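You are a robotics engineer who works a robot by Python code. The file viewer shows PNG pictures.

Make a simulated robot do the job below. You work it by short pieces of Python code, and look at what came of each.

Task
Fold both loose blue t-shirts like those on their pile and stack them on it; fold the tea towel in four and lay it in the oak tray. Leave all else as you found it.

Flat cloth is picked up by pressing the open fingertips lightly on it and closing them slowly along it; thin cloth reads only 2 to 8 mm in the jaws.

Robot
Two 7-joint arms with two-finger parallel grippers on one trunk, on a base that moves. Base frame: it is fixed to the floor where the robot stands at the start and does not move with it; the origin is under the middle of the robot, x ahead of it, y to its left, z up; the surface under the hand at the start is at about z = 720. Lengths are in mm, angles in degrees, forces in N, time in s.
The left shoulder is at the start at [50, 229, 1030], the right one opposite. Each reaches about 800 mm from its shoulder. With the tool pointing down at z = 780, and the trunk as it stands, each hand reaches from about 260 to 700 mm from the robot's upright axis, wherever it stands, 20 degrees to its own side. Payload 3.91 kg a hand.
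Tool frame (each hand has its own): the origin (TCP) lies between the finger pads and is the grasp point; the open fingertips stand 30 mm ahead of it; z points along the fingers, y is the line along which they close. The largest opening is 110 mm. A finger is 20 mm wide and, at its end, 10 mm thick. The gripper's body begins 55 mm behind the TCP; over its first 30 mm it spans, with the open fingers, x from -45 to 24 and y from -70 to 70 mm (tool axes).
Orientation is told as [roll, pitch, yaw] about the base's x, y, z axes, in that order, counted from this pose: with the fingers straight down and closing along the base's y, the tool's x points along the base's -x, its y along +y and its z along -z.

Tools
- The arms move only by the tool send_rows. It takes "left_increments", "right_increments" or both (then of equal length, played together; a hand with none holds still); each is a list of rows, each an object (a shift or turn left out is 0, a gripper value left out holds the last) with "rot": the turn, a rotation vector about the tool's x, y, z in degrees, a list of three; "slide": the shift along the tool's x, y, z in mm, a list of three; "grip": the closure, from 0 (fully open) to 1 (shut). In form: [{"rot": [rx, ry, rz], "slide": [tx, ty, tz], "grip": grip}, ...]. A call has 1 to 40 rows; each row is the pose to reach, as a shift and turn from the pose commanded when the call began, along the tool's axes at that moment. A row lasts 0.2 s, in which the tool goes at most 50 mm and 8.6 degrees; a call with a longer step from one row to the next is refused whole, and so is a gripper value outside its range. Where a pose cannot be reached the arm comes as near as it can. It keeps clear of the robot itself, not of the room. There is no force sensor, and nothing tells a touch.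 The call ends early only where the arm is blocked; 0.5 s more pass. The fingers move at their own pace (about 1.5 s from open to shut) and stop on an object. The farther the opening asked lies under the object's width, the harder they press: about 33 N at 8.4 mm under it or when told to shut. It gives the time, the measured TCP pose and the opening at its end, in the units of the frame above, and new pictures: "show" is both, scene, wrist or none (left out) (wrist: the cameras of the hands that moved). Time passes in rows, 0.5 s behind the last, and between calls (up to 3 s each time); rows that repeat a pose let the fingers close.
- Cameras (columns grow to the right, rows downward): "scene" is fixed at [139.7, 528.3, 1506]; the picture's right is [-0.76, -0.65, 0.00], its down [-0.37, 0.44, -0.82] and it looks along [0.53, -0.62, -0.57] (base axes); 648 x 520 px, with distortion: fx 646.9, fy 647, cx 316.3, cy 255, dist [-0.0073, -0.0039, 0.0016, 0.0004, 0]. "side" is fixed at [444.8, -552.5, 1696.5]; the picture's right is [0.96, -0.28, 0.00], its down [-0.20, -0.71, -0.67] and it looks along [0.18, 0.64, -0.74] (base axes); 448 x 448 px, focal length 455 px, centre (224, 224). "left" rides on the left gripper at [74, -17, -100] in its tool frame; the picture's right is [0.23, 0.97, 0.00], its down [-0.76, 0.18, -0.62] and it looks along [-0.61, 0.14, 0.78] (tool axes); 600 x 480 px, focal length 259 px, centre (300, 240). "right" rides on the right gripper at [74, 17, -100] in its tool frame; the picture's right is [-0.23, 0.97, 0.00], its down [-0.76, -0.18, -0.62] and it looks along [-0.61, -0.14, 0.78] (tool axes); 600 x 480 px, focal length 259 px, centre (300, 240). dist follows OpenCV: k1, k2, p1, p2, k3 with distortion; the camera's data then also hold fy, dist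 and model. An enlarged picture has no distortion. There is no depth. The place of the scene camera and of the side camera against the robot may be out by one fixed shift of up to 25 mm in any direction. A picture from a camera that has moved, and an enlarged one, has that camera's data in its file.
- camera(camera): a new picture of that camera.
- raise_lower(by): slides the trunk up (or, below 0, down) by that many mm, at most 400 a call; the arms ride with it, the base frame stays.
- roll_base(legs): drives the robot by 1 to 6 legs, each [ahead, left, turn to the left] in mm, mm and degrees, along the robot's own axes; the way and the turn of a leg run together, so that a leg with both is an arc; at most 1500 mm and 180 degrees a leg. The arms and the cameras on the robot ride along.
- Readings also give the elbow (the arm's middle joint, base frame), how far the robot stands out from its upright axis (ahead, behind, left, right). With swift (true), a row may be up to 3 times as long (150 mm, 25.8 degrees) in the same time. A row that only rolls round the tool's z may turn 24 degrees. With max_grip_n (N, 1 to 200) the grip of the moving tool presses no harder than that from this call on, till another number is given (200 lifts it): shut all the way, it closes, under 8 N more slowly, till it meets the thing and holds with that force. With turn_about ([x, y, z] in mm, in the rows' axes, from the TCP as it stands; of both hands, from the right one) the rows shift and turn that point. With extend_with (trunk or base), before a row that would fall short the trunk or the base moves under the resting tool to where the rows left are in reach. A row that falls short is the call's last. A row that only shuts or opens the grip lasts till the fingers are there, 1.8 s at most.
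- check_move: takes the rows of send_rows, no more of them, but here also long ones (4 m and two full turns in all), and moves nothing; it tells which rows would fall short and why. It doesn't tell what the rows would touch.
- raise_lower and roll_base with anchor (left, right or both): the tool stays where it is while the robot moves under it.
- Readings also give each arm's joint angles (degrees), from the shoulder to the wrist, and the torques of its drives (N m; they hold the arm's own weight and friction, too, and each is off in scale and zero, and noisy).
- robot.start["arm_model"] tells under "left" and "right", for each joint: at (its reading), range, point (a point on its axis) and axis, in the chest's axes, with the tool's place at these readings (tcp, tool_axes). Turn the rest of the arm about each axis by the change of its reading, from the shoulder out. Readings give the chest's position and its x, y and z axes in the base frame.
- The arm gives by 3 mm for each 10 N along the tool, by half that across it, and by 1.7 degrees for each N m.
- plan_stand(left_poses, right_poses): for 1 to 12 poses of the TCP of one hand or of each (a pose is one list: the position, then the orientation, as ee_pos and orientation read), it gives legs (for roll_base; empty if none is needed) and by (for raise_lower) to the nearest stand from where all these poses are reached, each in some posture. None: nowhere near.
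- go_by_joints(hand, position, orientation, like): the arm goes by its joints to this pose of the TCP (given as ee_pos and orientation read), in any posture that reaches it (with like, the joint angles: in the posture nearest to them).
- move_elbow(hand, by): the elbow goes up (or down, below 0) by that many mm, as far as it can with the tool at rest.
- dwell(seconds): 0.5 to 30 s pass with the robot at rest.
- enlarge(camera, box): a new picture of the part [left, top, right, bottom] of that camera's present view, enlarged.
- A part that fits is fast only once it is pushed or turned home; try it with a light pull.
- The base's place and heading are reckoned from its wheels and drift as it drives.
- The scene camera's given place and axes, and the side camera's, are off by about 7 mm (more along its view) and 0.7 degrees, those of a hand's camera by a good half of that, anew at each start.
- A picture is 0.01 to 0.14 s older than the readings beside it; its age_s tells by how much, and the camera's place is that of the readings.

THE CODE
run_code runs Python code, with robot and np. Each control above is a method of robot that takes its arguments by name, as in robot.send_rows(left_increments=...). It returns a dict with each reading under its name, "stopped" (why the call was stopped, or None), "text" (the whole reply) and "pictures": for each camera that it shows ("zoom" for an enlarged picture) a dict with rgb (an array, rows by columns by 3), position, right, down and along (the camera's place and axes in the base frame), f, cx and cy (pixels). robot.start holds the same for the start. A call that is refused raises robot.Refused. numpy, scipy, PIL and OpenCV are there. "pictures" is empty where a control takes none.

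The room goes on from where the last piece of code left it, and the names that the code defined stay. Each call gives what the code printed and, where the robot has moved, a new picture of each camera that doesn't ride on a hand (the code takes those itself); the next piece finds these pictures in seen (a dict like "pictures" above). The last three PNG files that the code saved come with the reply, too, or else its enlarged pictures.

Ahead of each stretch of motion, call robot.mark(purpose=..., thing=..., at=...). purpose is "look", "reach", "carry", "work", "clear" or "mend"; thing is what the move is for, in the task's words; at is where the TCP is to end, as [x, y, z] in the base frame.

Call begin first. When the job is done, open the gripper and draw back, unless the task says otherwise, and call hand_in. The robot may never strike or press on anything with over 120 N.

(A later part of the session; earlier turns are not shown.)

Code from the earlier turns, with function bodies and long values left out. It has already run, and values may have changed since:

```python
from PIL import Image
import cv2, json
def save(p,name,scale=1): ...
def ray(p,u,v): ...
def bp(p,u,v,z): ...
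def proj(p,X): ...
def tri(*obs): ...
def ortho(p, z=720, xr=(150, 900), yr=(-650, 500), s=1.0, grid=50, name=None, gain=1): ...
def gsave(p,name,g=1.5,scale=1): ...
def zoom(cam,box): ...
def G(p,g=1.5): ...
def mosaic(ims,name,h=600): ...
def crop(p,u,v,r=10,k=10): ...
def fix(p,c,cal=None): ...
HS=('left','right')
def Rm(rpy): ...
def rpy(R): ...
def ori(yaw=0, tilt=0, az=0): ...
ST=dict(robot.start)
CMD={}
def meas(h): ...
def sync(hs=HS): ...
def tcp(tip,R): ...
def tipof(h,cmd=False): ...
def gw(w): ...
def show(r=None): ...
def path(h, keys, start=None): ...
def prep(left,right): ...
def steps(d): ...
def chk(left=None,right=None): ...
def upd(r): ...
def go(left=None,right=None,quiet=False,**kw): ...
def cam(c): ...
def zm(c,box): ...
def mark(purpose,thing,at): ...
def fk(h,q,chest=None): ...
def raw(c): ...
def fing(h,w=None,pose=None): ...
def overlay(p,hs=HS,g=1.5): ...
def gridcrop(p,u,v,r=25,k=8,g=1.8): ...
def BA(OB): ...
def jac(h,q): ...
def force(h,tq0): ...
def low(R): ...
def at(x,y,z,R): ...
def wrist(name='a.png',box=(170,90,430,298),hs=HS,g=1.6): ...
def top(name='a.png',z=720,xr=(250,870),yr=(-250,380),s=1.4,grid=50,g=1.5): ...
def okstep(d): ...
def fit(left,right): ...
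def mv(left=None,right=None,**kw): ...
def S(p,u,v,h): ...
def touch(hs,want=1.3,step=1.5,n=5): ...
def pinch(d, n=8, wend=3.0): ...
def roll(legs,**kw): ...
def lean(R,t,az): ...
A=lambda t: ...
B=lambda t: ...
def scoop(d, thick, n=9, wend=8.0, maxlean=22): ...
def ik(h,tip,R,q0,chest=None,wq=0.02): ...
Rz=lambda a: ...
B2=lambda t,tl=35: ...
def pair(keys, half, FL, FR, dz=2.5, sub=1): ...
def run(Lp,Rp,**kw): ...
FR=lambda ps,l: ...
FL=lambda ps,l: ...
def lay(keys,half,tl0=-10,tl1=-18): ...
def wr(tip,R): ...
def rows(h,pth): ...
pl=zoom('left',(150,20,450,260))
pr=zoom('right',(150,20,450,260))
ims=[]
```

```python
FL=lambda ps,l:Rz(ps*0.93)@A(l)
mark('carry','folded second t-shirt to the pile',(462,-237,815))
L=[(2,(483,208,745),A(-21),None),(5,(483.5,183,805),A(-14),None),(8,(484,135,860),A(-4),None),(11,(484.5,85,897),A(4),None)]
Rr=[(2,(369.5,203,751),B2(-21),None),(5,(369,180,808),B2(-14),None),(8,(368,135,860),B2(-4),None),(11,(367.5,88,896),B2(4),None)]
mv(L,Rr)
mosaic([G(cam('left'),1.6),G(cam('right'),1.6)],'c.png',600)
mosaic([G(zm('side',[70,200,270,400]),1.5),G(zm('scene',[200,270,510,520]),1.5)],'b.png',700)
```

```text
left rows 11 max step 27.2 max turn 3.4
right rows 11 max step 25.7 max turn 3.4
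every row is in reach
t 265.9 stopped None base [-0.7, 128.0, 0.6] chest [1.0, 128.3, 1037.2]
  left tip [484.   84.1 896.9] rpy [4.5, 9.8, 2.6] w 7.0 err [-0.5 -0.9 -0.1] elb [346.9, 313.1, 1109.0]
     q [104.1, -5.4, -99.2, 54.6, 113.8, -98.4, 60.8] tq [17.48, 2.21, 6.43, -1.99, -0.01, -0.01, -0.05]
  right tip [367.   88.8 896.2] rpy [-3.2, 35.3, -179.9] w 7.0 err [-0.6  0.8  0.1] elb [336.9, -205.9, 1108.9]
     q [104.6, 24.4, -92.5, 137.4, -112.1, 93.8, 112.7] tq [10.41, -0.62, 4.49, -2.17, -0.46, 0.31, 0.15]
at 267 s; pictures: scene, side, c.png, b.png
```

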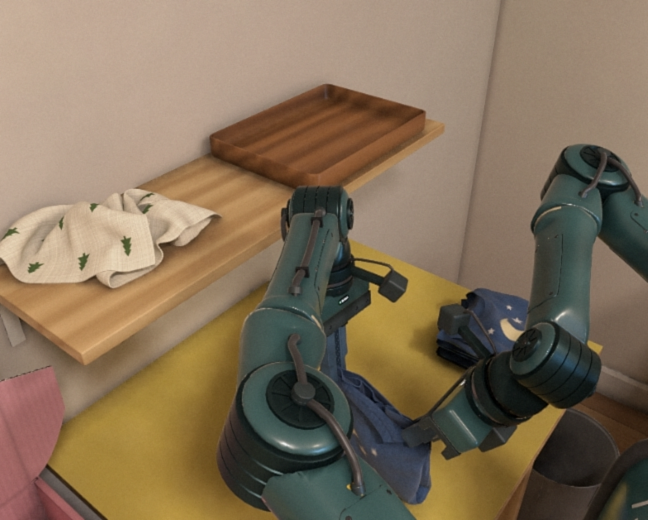

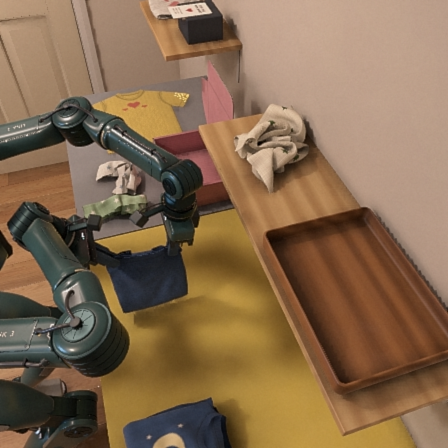

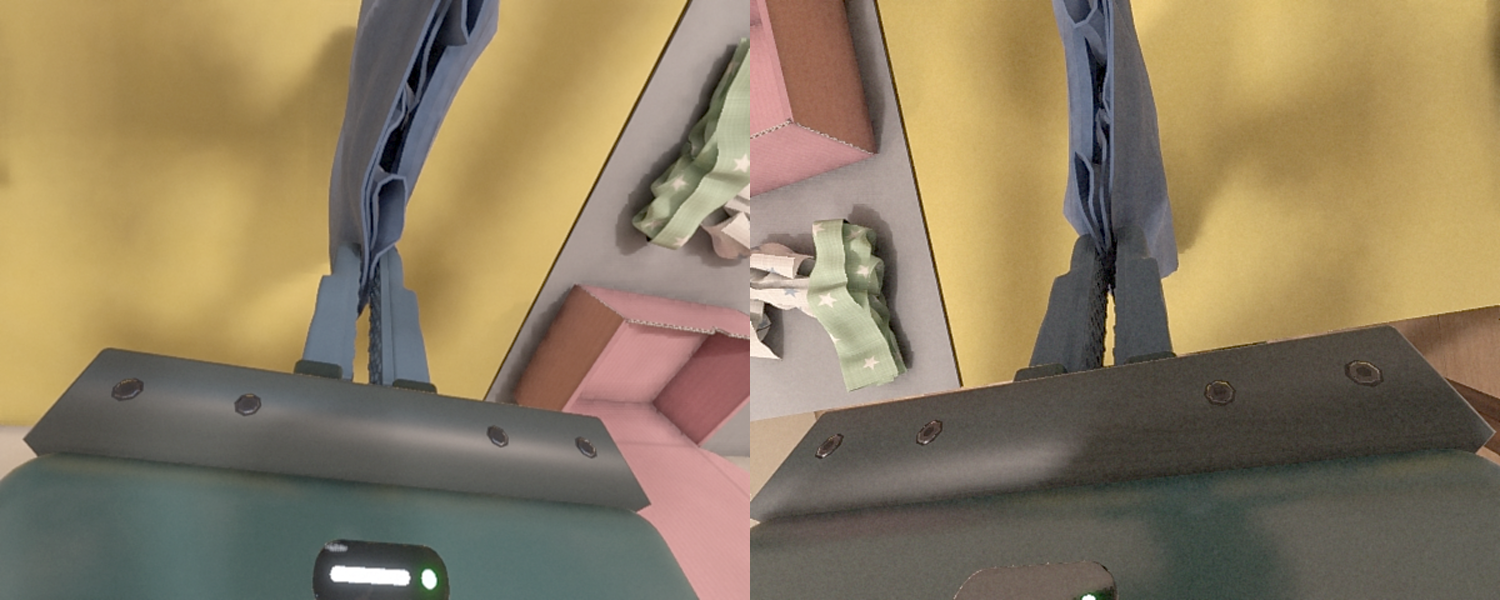

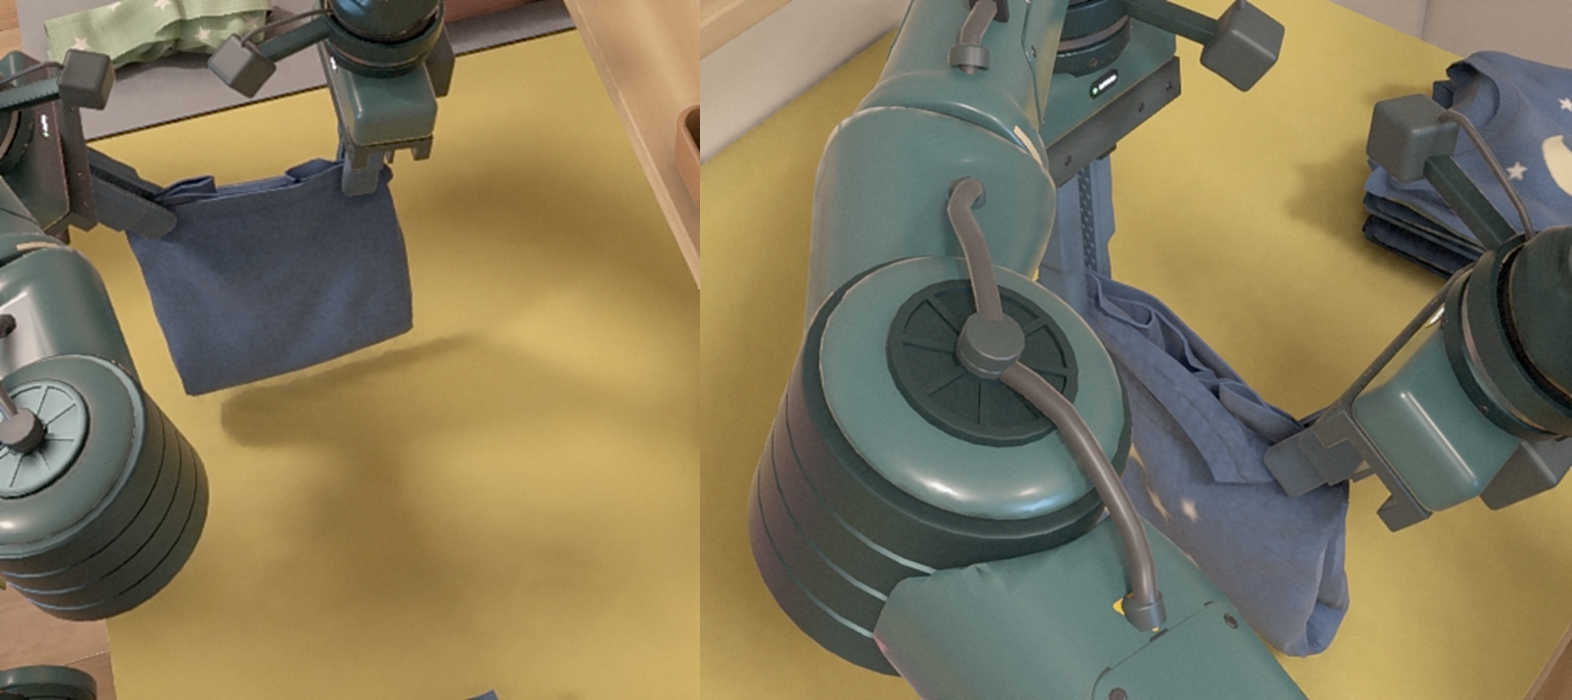

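```python
def plane_view(p,o,eu,ev,ur,vr,s=3,grid=20,gain=1.6):
    us=np.arange(ur[0],ur[1],1/s); vs=np.arange(vr[1],vr[0],-1/s); U,V=np.meshgrid(us,vs)
    P=np.array(o,float)+U[...,None]*np.array(eu,float)+V[...,None]*np.array(ev,float)
    uv=proj(p,P).astype(np.float32); im=cv2.remap(p['rgb'],uv[...,0],uv[...,1],cv2.INTER_CUBIC)
    im=np.ascontiguousarray((255*(im/255.)**(1/gain)).astype(np.uint8)); ov=im.copy()
    for u in range(int(np.ceil(ur[0]/grid)*grid),int(ur[1]),grid):
        c=int((u-ur[0])*s); cv2.line(ov,(c,0),(c,im.shape[0]),(255,255,255),1)
    for v in range(int(np.ceil(vr[0]/grid)*grid),int(vr[1]),grid):
        r=int((vr[1]-v)*s); cv2.line(ov,(0,r),(im.shape[1],r),(255,255,255),1)
    im=cv2.addWeighted(im,0.8,ov,0.2,0)
    for u in range(int(np.ceil(ur[0]/grid)*grid),int(ur[1]),grid): cv2.putText(im,str(u),(int((u-ur[0])*s)-12,12),0,0.4,(255,0,0),1)
    for v in range(int(np.ceil(vr[0]/grid)*grid),int(vr[1]),grid): cv2.putText(im,str(v),(2,int((vr[1]-v)*s)+4),0,0.4,(255,0,0),1)
    return im
a=plane_view(zm('side',[90,220,220,350]),(0,80,0),(1,0,0),(0,0,1),(310,550),(710,940))
b=plane_view(zm('scene',[290,320,490,520]),(0,90,0),(1,0,0),(0,0,1),(310,550),(710,940))
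Image.fromarray(np.hstack([a,b])).save('a.png')
a=ortho(zm('side',[100,370,250,448]),z=778,xr=(290,560),yr=(-420,-170),s=2.6,grid=20,gain=1.6)
b=ortho(zm('scene',[420,270,600,414]),z=778,xr=(290,560),yr=(-420,-170),s=2.6,grid=20,gain=1.6)
Image.fromarray(np.hstack([a,b])).save('b.png')
```

```text
at 267 s; pictures: a.png, b.png
```

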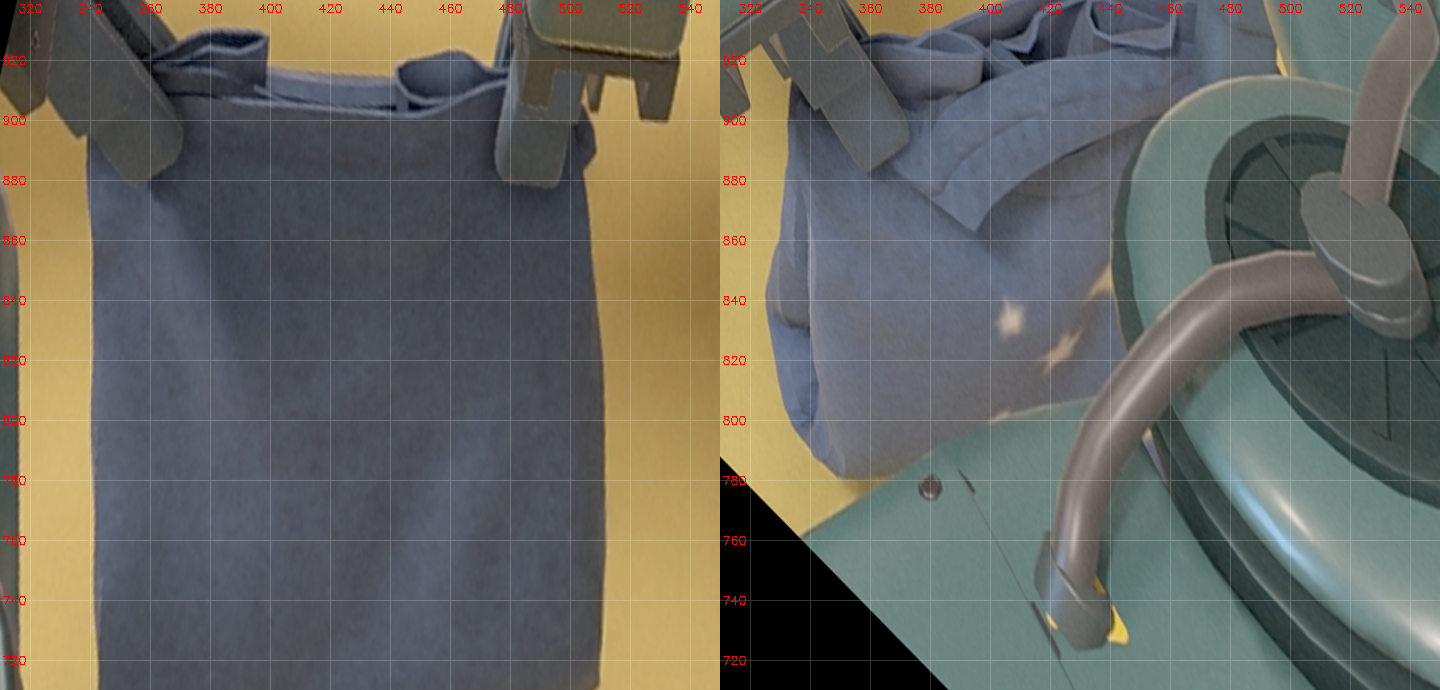

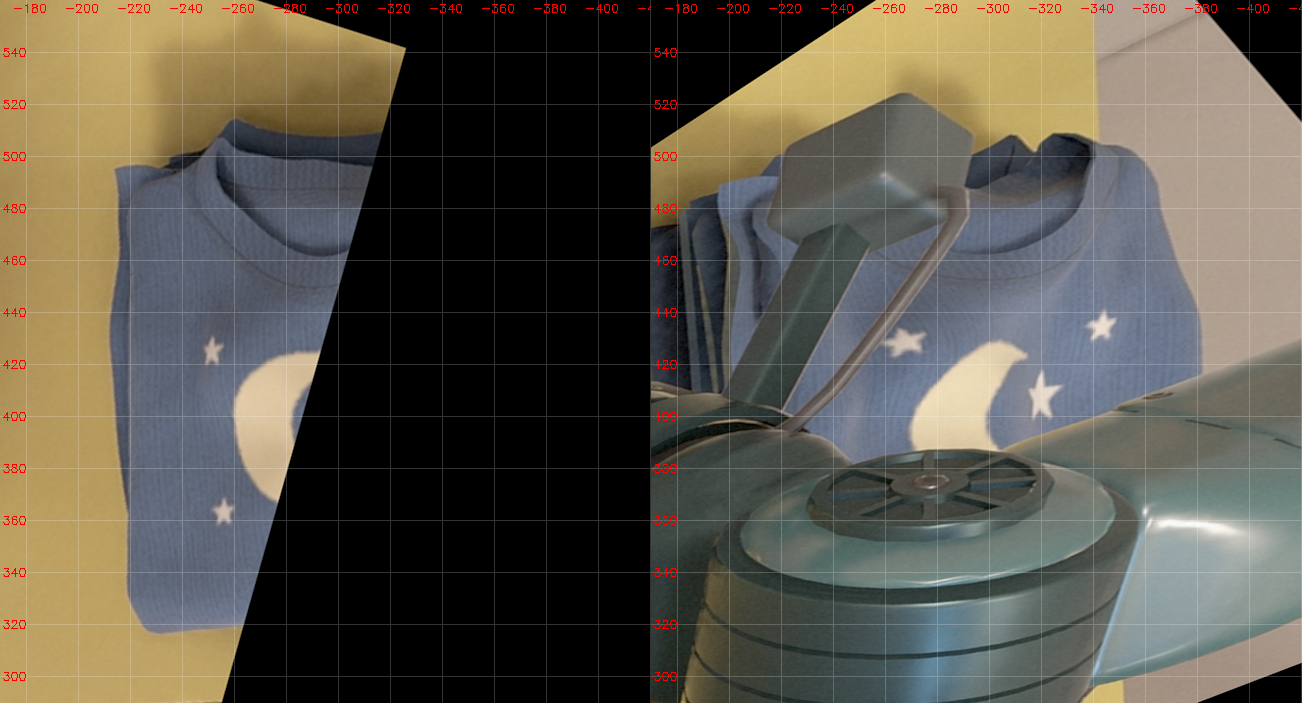

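```python
keys=[(0,(425.5,86.4,896.5),-2.3,4),(8,(400,20,940),42,9),(17,(340,-72,962),92,12)]
Lp,Rp=pair(keys,58.5,FL,FR,dz=0.5)
r=chk(Lp,Rp)
q={h:np.array(ST[h+'_joint angles']) for h in HS}
```

```text
left rows 17 max step 19.0 max turn 6.9
right rows 17 max step 21.2 max turn 7.4
right hand would fall short: row 4, 5, 6, 7, 8, 9 (row 4: joint 4 at its end (1 is at the shoulder); short by 10.0 mm and 3.0 degrees; another posture of the arm reaches the last pose; with extend_with the robot looks for a place from which the rows are in reach)
at 267 s; pictures: scene, side
```

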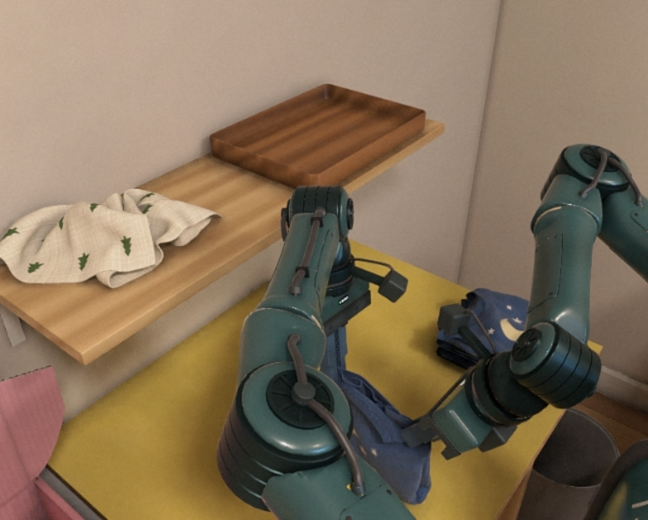

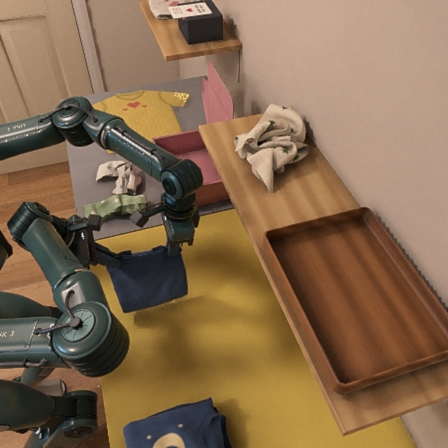

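```python
for keys in ([(0,(425.5,86.4,896.5),-2.3,4),(7,(440,75,915),38,9),(12,(410,15,945),75,11),(19,(340,-72,962),92,12)],):
    Lp,Rp=pair(keys,58.5,FL,FR,dz=0.5)
    r=chk(Lp,Rp)
```

```text
left rows 19 max step 23.2 max turn 7.9
right rows 19 max step 21.0 max turn 8.5
every row is in reach
at 267 s; pictures: scene, side
```

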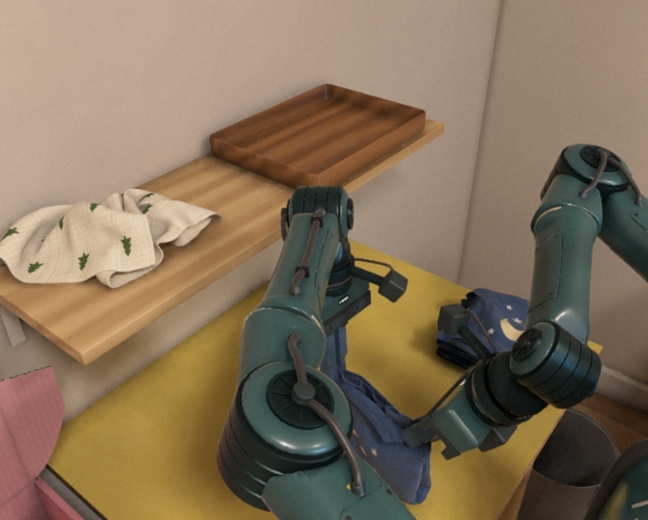

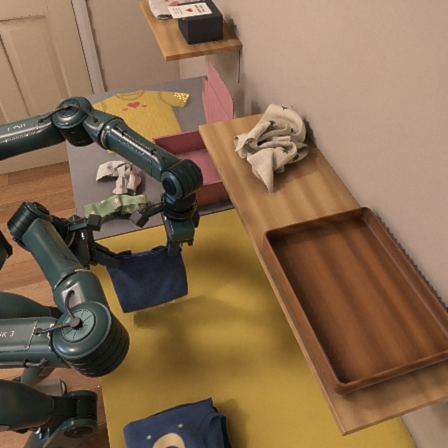

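```python
keys=[(0,(425.5,86.4,896.5),-2.3,4),(7,(438,75,915),36,9),(13,(410,15,945),75,11),(20,(340,-72,962),92,12)]
Lp,Rp=pair(keys,58.5,FL,FR,dz=0.5)
run(Lp,Rp)
mosaic([G(cam('left'),1.6),G(cam('right'),1.6)],'c.png',600)
print(ST['stands out'])
```

```text
left rows 20 max step 23.3 max turn 7.0
right rows 20 max step 19.3 max turn 7.5
every row is in reach
t 271.4 stopped None base [-0.7, 128.0, 0.6] chest [1.0, 128.3, 1037.7]
  left tip [337.4 -14.7 961.2] rpy [12.5, 9.2, 89.4] w 6.8 err [-0.6 -1.3 -0.3] elb [318.1, 312.0, 1184.1]
     q [119.0, -5.5, -98.0, 78.8, 134.6, -79.5, 167.0] tq [12.86, 3.96, 7.14, -3.67, 0.24, 0.16, -0.17]
  right tip [ 341.8 -129.6  962.9] rpy [-13.1, 34.6, -93.8] w 6.5 err [-0.2  0.9  0.5] elb [135.0, -399.9, 1053.0]
     q [98.8, 79.0, -80.6, 111.2, -46.5, 93.8, -49.7] tq [7.95, -2.14, 5.47, -1.48, 0.56, -0.17, 0.15]
[430.0, 300.0, 300.0, 590.0]
at 271 s; pictures: scene, side, c.png
```

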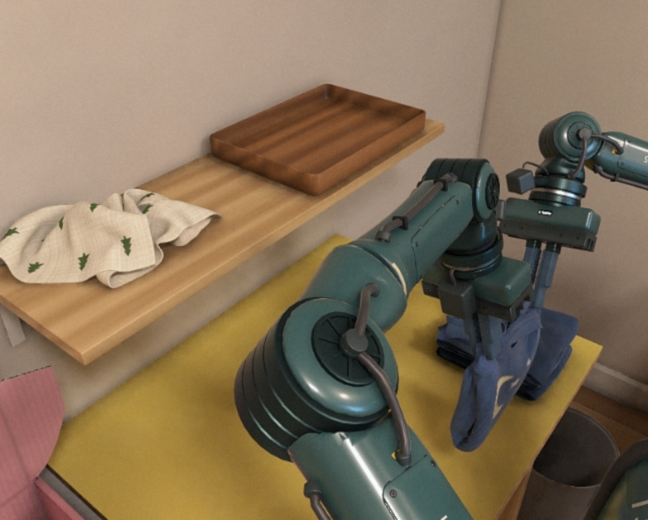

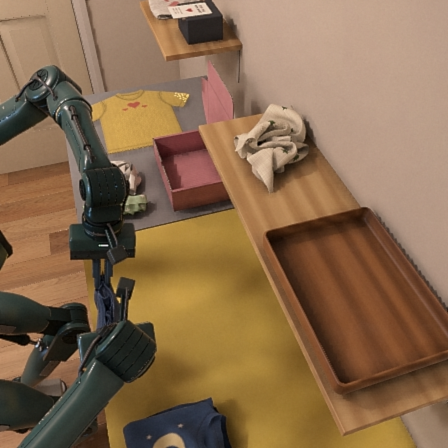

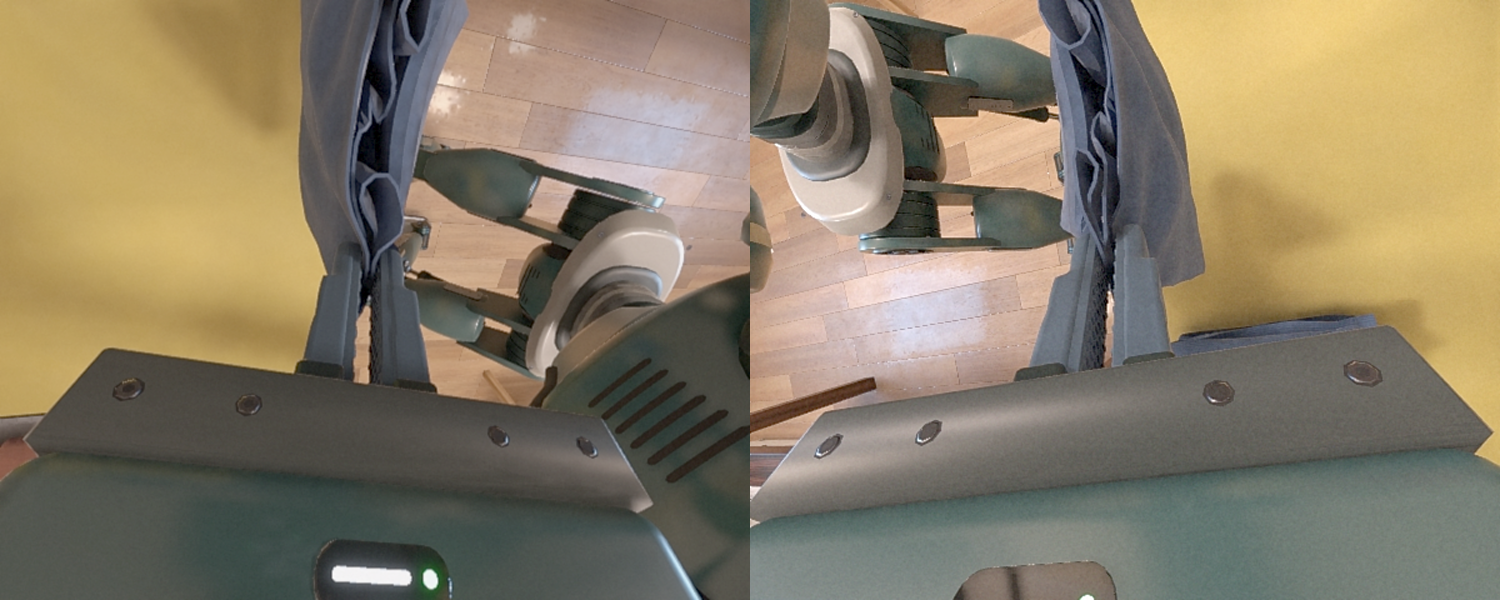

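```python
r=roll([[0,-216,0]])
mosaic([G(cam('left'),1.6),G(cam('right'),1.6)],'c.png',600)
mosaic([G(zm('scene',[410,190,648,430]),1.5),G(zm('side',[60,300,260,448]),1.5)],'b.png',700)
```

```text
t 274.3 stopped None base [0.6, -87.1, 1.2] chest [3.2, -85.0, 1037.7]
  left tip [ 341.  -225.7  961.2] rpy [12.5, 9.2, 89.8] w 6.8 err [0. 0. 0.] elb [319.0, 100.9, 1184.1]
     q [119.0, -5.4, -98.0, 78.8, 134.6, -79.5, 167.0] tq [12.96, 3.93, 7.13, -3.34, 0.25, 0.25, -0.09]
  right tip [ 346.3 -340.3  962.8] rpy [-13.1, 34.6, -93.5] w 6.5 err [0. 0. 0.] elb [141.1, -612.1, 1052.9]
     q [98.8, 79.0, -80.6, 111.2, -46.5, 93.8, -49.7] tq [7.74, -2.08, 5.66, -1.55, 0.51, -0.12, 0.13]
stands out [430.0, 300.0, 300.0, 590.0]
at 274 s; pictures: scene, side, c.png, b.png
```

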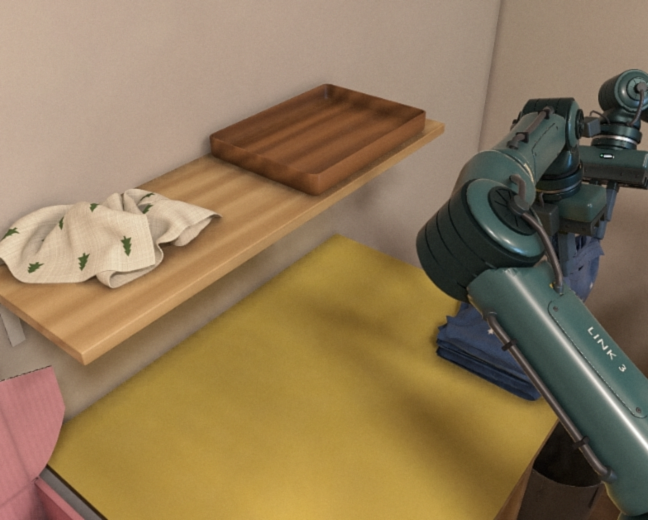

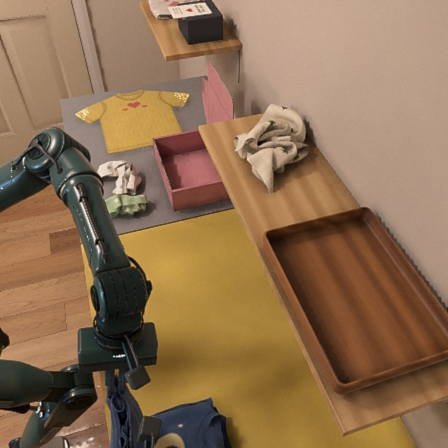

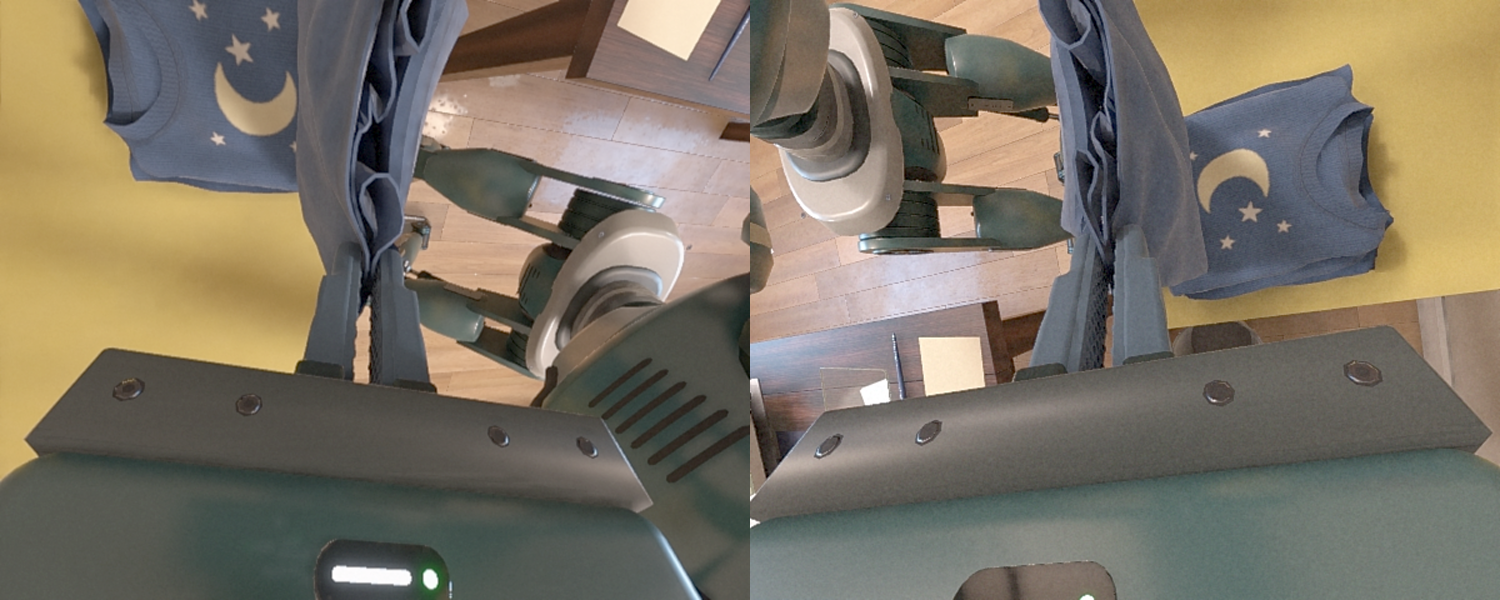

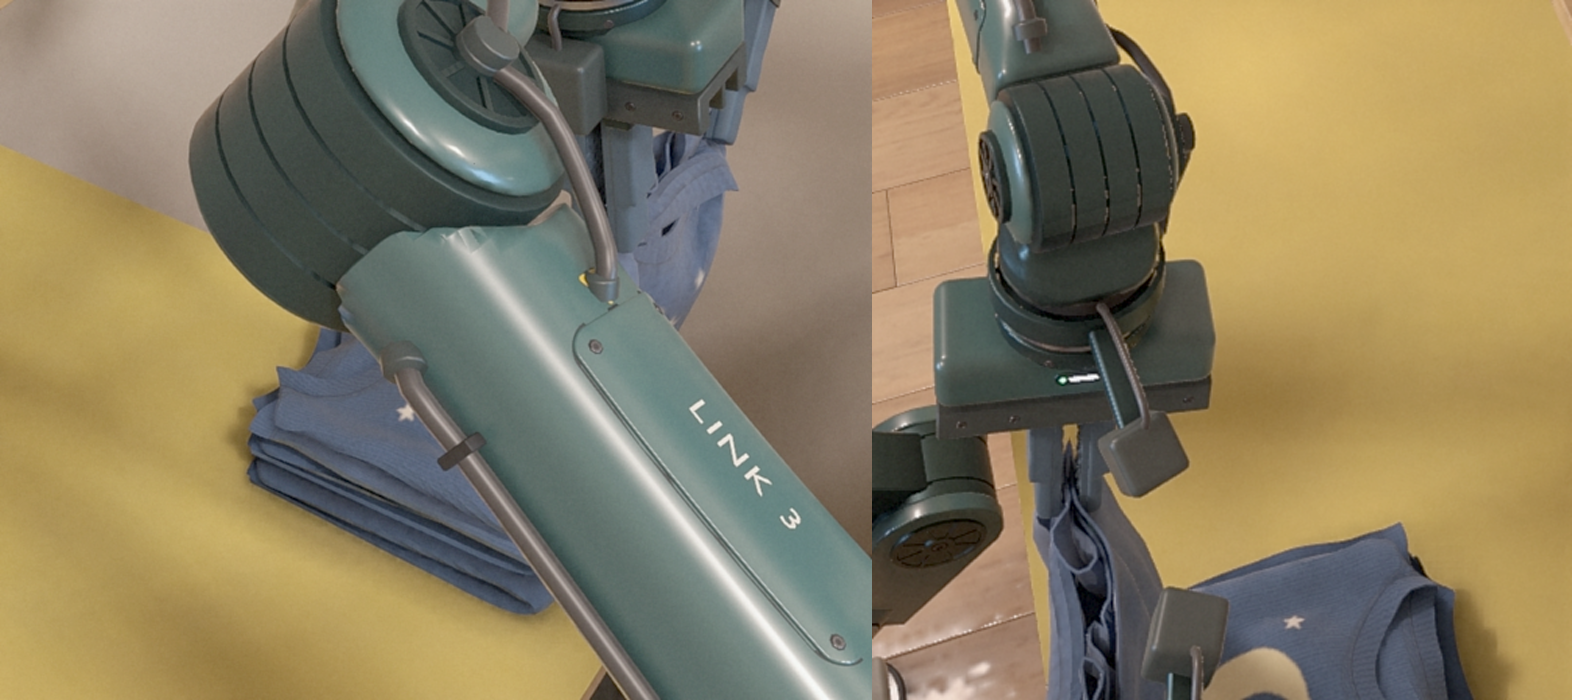

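```python
pl=zoom('left',(20,0,320,240)); pr=zoom('right',(280,20,580,260))
Image.fromarray(np.hstack([ortho(p,z=778,xr=(290,560),yr=(-420,-170),s=2.8,grid=20,gain=1.6) for p in (pl,pr)])).save('a.png')
```

```text
at 274 s; pictures: a.png
```

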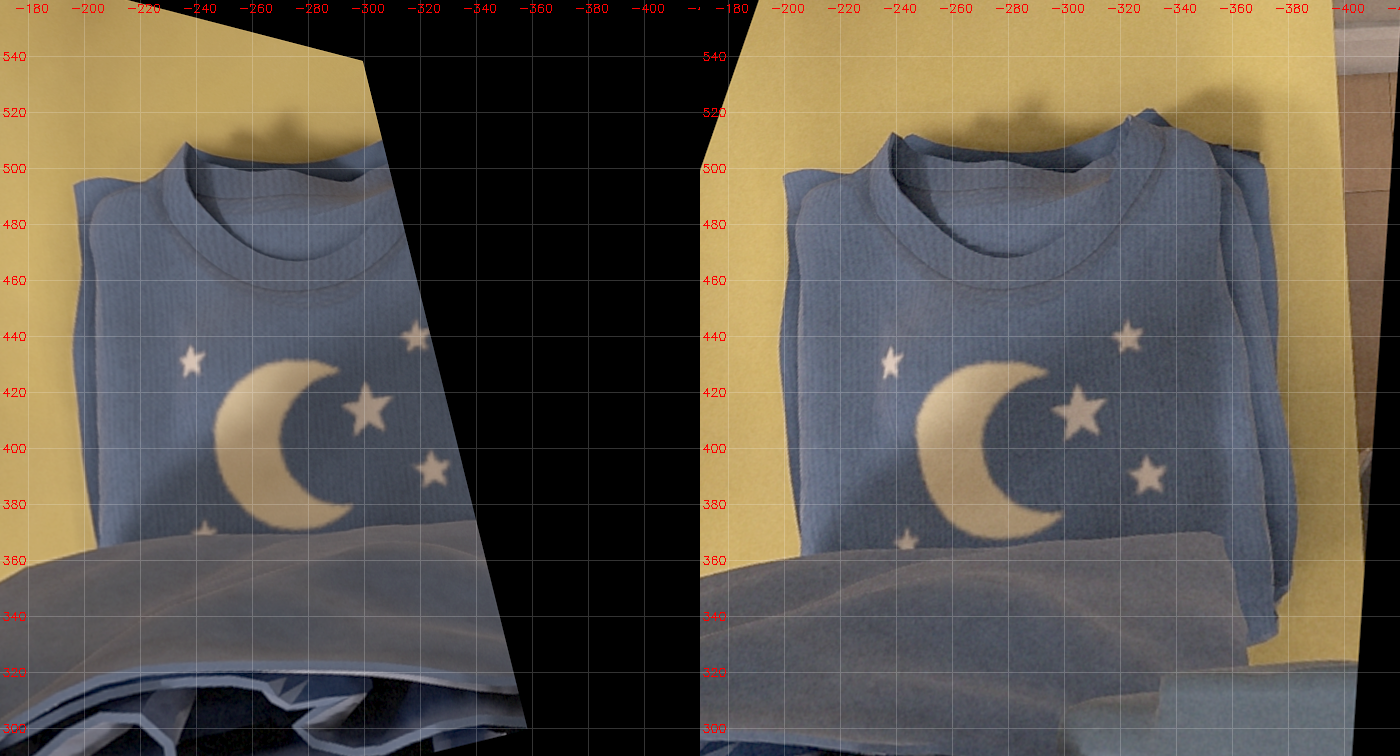

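```python
keys=[(0,(343.6,-283,962),92.6,12),(3,(339,-292,944),92.6,12),(6,(346,-293,920),92.6,12),(10,(401,-290.5,883),93,15),(14,(447,-288,835),94,18),(18,(466,-287,806),94.5,20)]
Lp,Rp=lay(keys,58)
run(Lp,Rp)
mosaic([G(cam('left'),1.6),G(cam('right'),1.6)],'c.png',600)
mosaic([G(zm('scene',[410,230,620,430]),1.5),G(zm('side',[80,330,260,448]),1.5)],'b.png',650)
```

```text
left rows 18 max step 19.7 max turn 1.6
right rows 18 max step 19.9 max turn 1.0
every row is in reach
t 278.8 stopped None base [0.6, -87.4, 1.2] chest [3.3, -85.6, 1037.0]
  left tip [ 462.1 -228.6  803.5] rpy [20.8, 16.1, 96.1] w 6.8 err [0.5 0.6 0. ] elb [349.9, 70.0, 1047.1]
     q [93.0, -11.5, -105.7, 46.8, 129.9, -77.8, 143.6] tq [16.32, 0.91, 6.16, -2.02, 0.39, -0.01, -0.15]
  right tip [ 470.5 -344.8  808. ] rpy [-22.4, 33.6, -96.5] w 6.5 err [-0.2  0.  -0.5] elb [255.8, -552.0, 1015.0]
     q [83.7, 55.0, -91.2, 74.4, -52.8, 90.6, -72.0] tq [12.73, 1.0, 5.52, -0.38, 0.56, 0.23, 0.1]
at 279 s; pictures: scene, side, c.png, b.png
```

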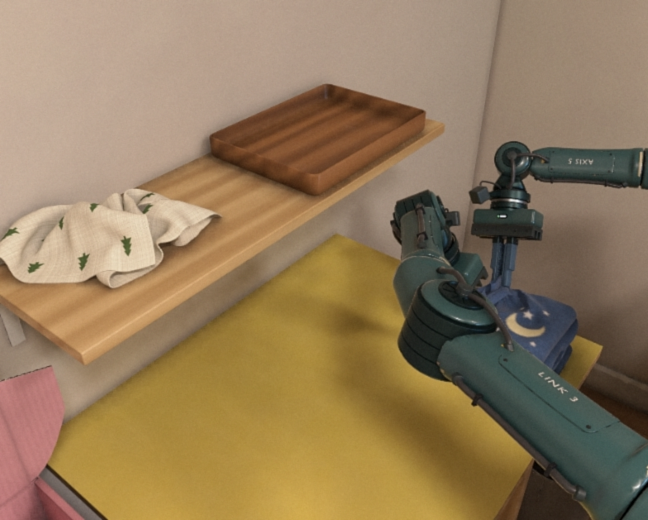

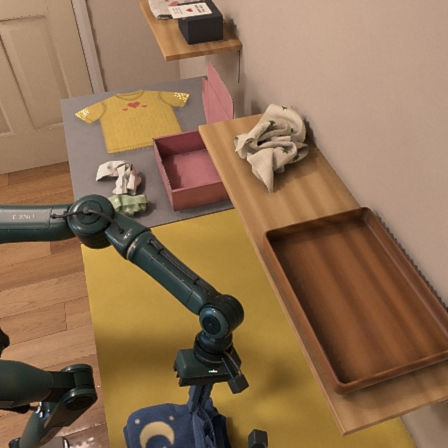

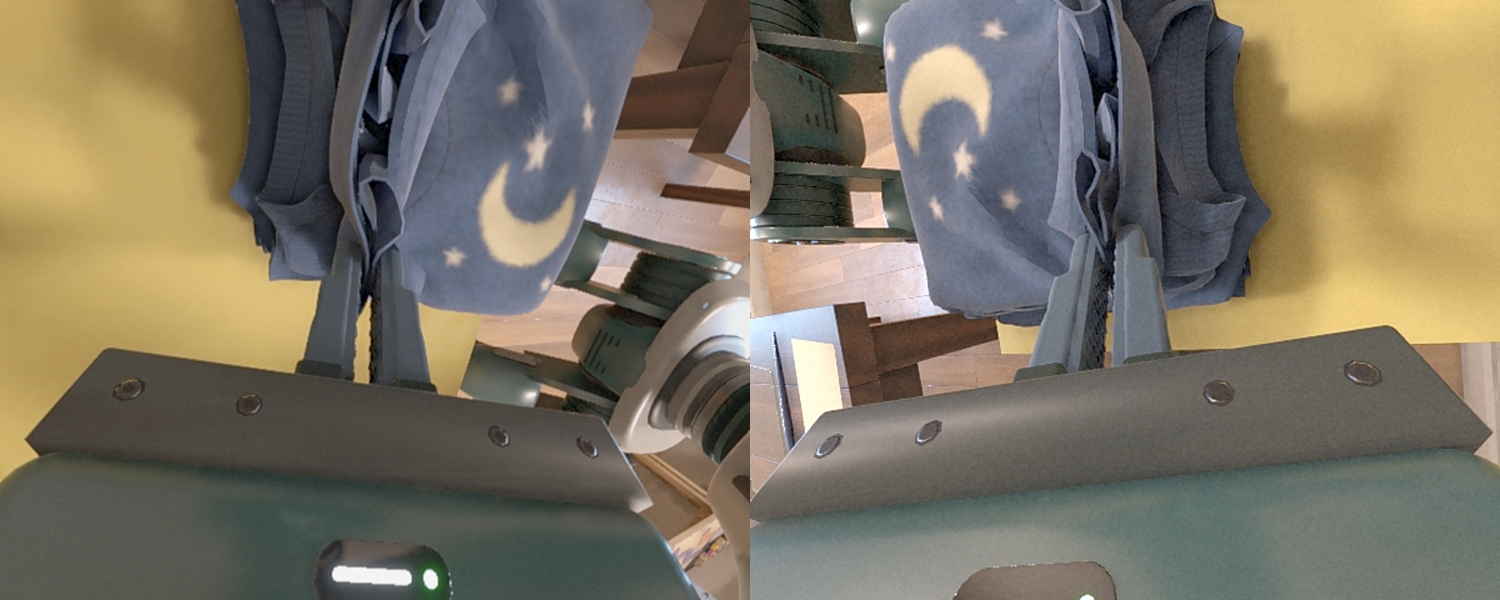

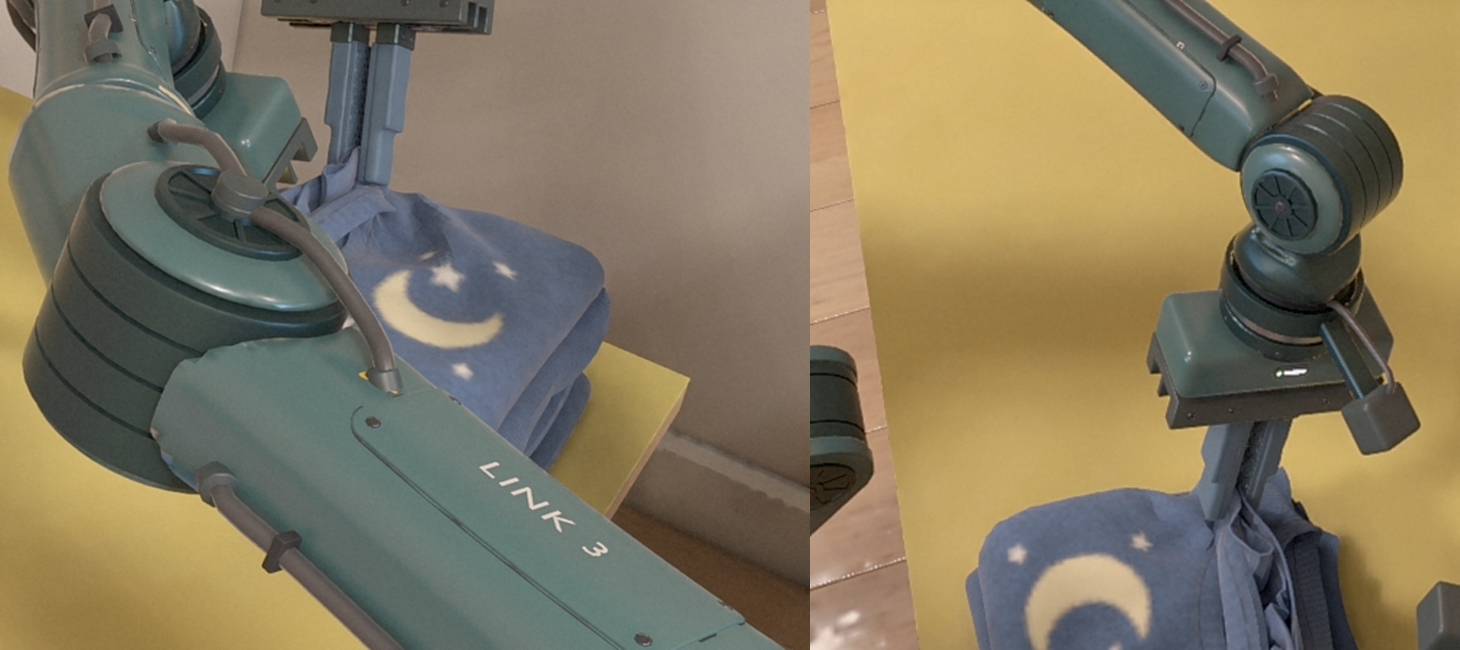

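```python
mark('clear','second t-shirt on the pile',(520,-226,850))
RL0=CMD['left'][1].copy(); RR0=CMD['right'][1].copy()
L=[(2,(464,-228.6,798),None,None),(4,(464,-228.6,798),None,14),(8,(459,-229,800),lean(RL0,-10,184),50)]
Rr=[(2,(472,-344.8,802),None,None),(4,(472,-344.8,802),None,14),(8,(467,-345,804),lean(RR0,-10,184),50)]
mv(L,Rr)
wrist('c.png',box=(150,40,450,280))
mosaic([G(zm('scene',[440,250,600,400]),1.5),G(zm('side',[110,360,250,448]),1.5)],'b.png',600)
```

```text
left rows 8 max step 3.3 max turn 3.0
right rows 8 max step 3.3 max turn 3.0
every row is in reach
t 281.0 stopped None base [0.6, -87.4, 1.2] chest [3.4, -85.8, 1037.7]
  left tip [ 459.4 -227.4  799.8] rpy [11.1, 16.3, 93.4] w 50.2 err [ 0.6  1.6 -0.2] elb [353.0, 90.9, 1072.9]
     q [97.8, -7.6, -109.3, 61.0, 125.0, -66.5, 150.2] tq [15.85, 0.53, 7.27, -2.41, 0.36, 0.1, -0.18]
  right tip [ 466.9 -345.3  804.1] rpy [-11.1, 34.6, -90.2] w 50.2 err [ 0.  -0.2  0.1] elb [229.1, -572.0, 1016.0]
     q [82.6, 61.1, -89.6, 84.1, -56.5, 81.7, -73.9] tq [11.61, 0.32, 6.0, -0.16, 0.6, 0.06, 0.16]
at 281 s; pictures: scene, side, c.png, b.png
```

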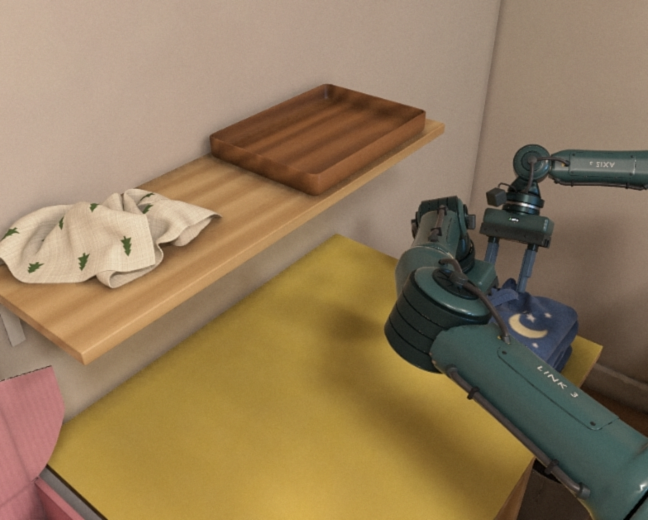

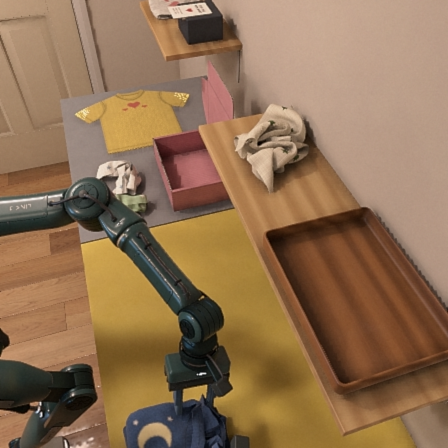

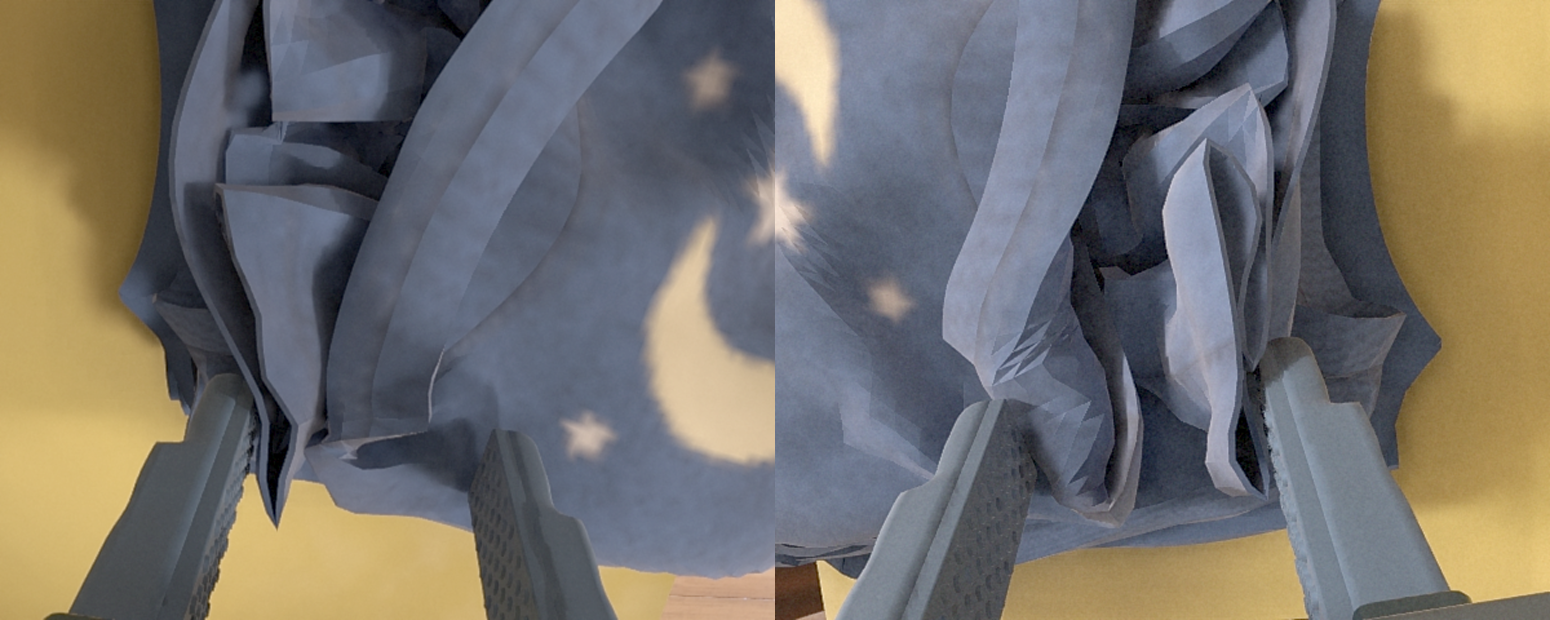

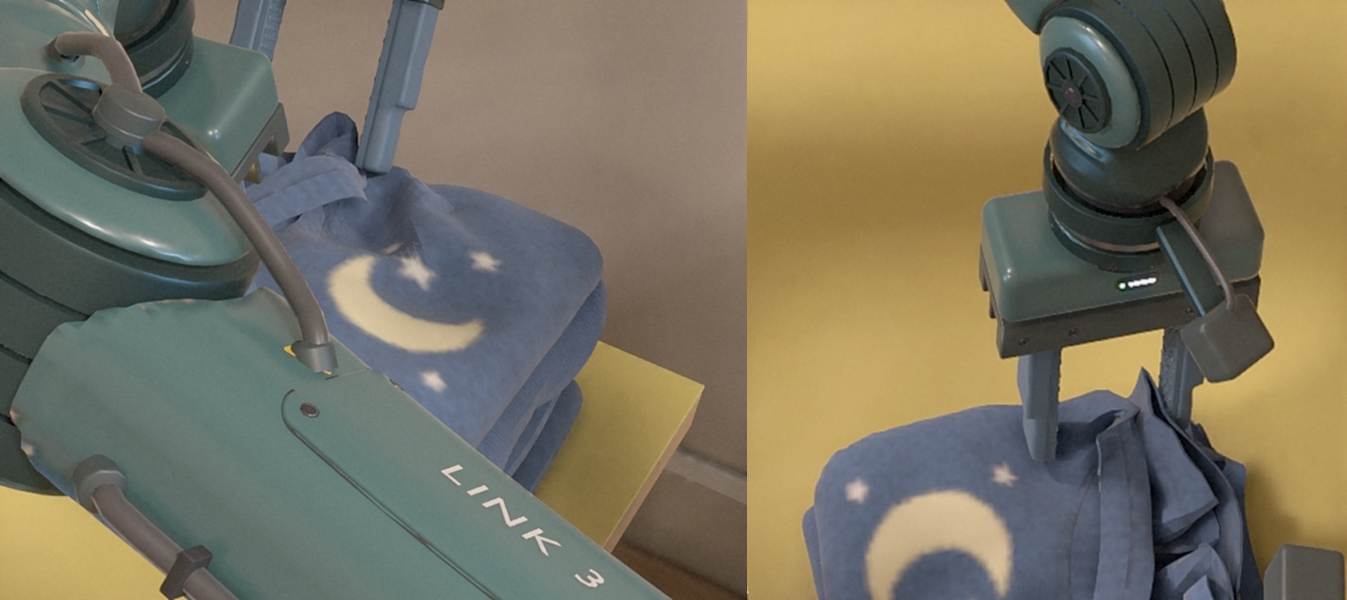

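```python
RL1=lean(RL0,-15,184); RR1=lean(RR0,-15,184)
L=[(2,(467,-232,800),RL1,None),(6,(495,-232,803),None,None),(10,(524,-230,801),None,None),(12,(531,-229,812),None,None),(14,(528,-226,838),None,None)]
Rr=[(2,(472,-338,805),RR1,None),(6,(500,-336,807),None,None),(10,(530,-335,805),None,None),(12,(537,-335,816),None,None),(14,(534,-338,842),None,None)]
for nm,tip,R in (('l',L[2][1],RL1),('r',Rr[2][1],RR1)): print(nm,wr(np.array(tip,float),R))
mv(L,Rr)
wrist('c.png',box=(130,10,470,282))
mosaic([G(zm('scene',[420,250,600,400]),1.5),G(zm('side',[110,360,250,448]),1.5)],'b.png',600)
```

```text
l [ 544. -168. 1011.]
r [ 555. -459.  985.]
left rows 14 max step 15.1 max turn 2.5
right rows 14 max step 15.1 max turn 2.5
every row is in reach
t 284.2 stopped None base [0.6, -87.4, 1.2] chest [3.3, -85.8, 1037.7]
  left tip [ 529.  -225.   838.3] rpy [5.4, 16.0, 91.8] w 50.2 err [0.9 0.9 0.3] elb [344.9, 56.9, 1071.0]
     q [97.5, -13.9, -105.6, 40.2, 122.4, -75.4, 139.7] tq [16.66, 0.7, 5.68, -2.32, 0.3, 0.17, -0.15]
  right tip [ 533.6 -337.4  841.3] rpy [-4.9, 35.0, -86.6] w 50.2 err [-0.3  0.5 -0.7] elb [270.2, -540.0, 1024.1]
     q [85.8, 51.8, -86.1, 69.7, -57.5, 85.7, -77.5] tq [13.66, 0.29, 5.83, -0.57, 0.63, 0.04, 0.07]
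at 284 s; pictures: scene, side, c.png, b.png
```

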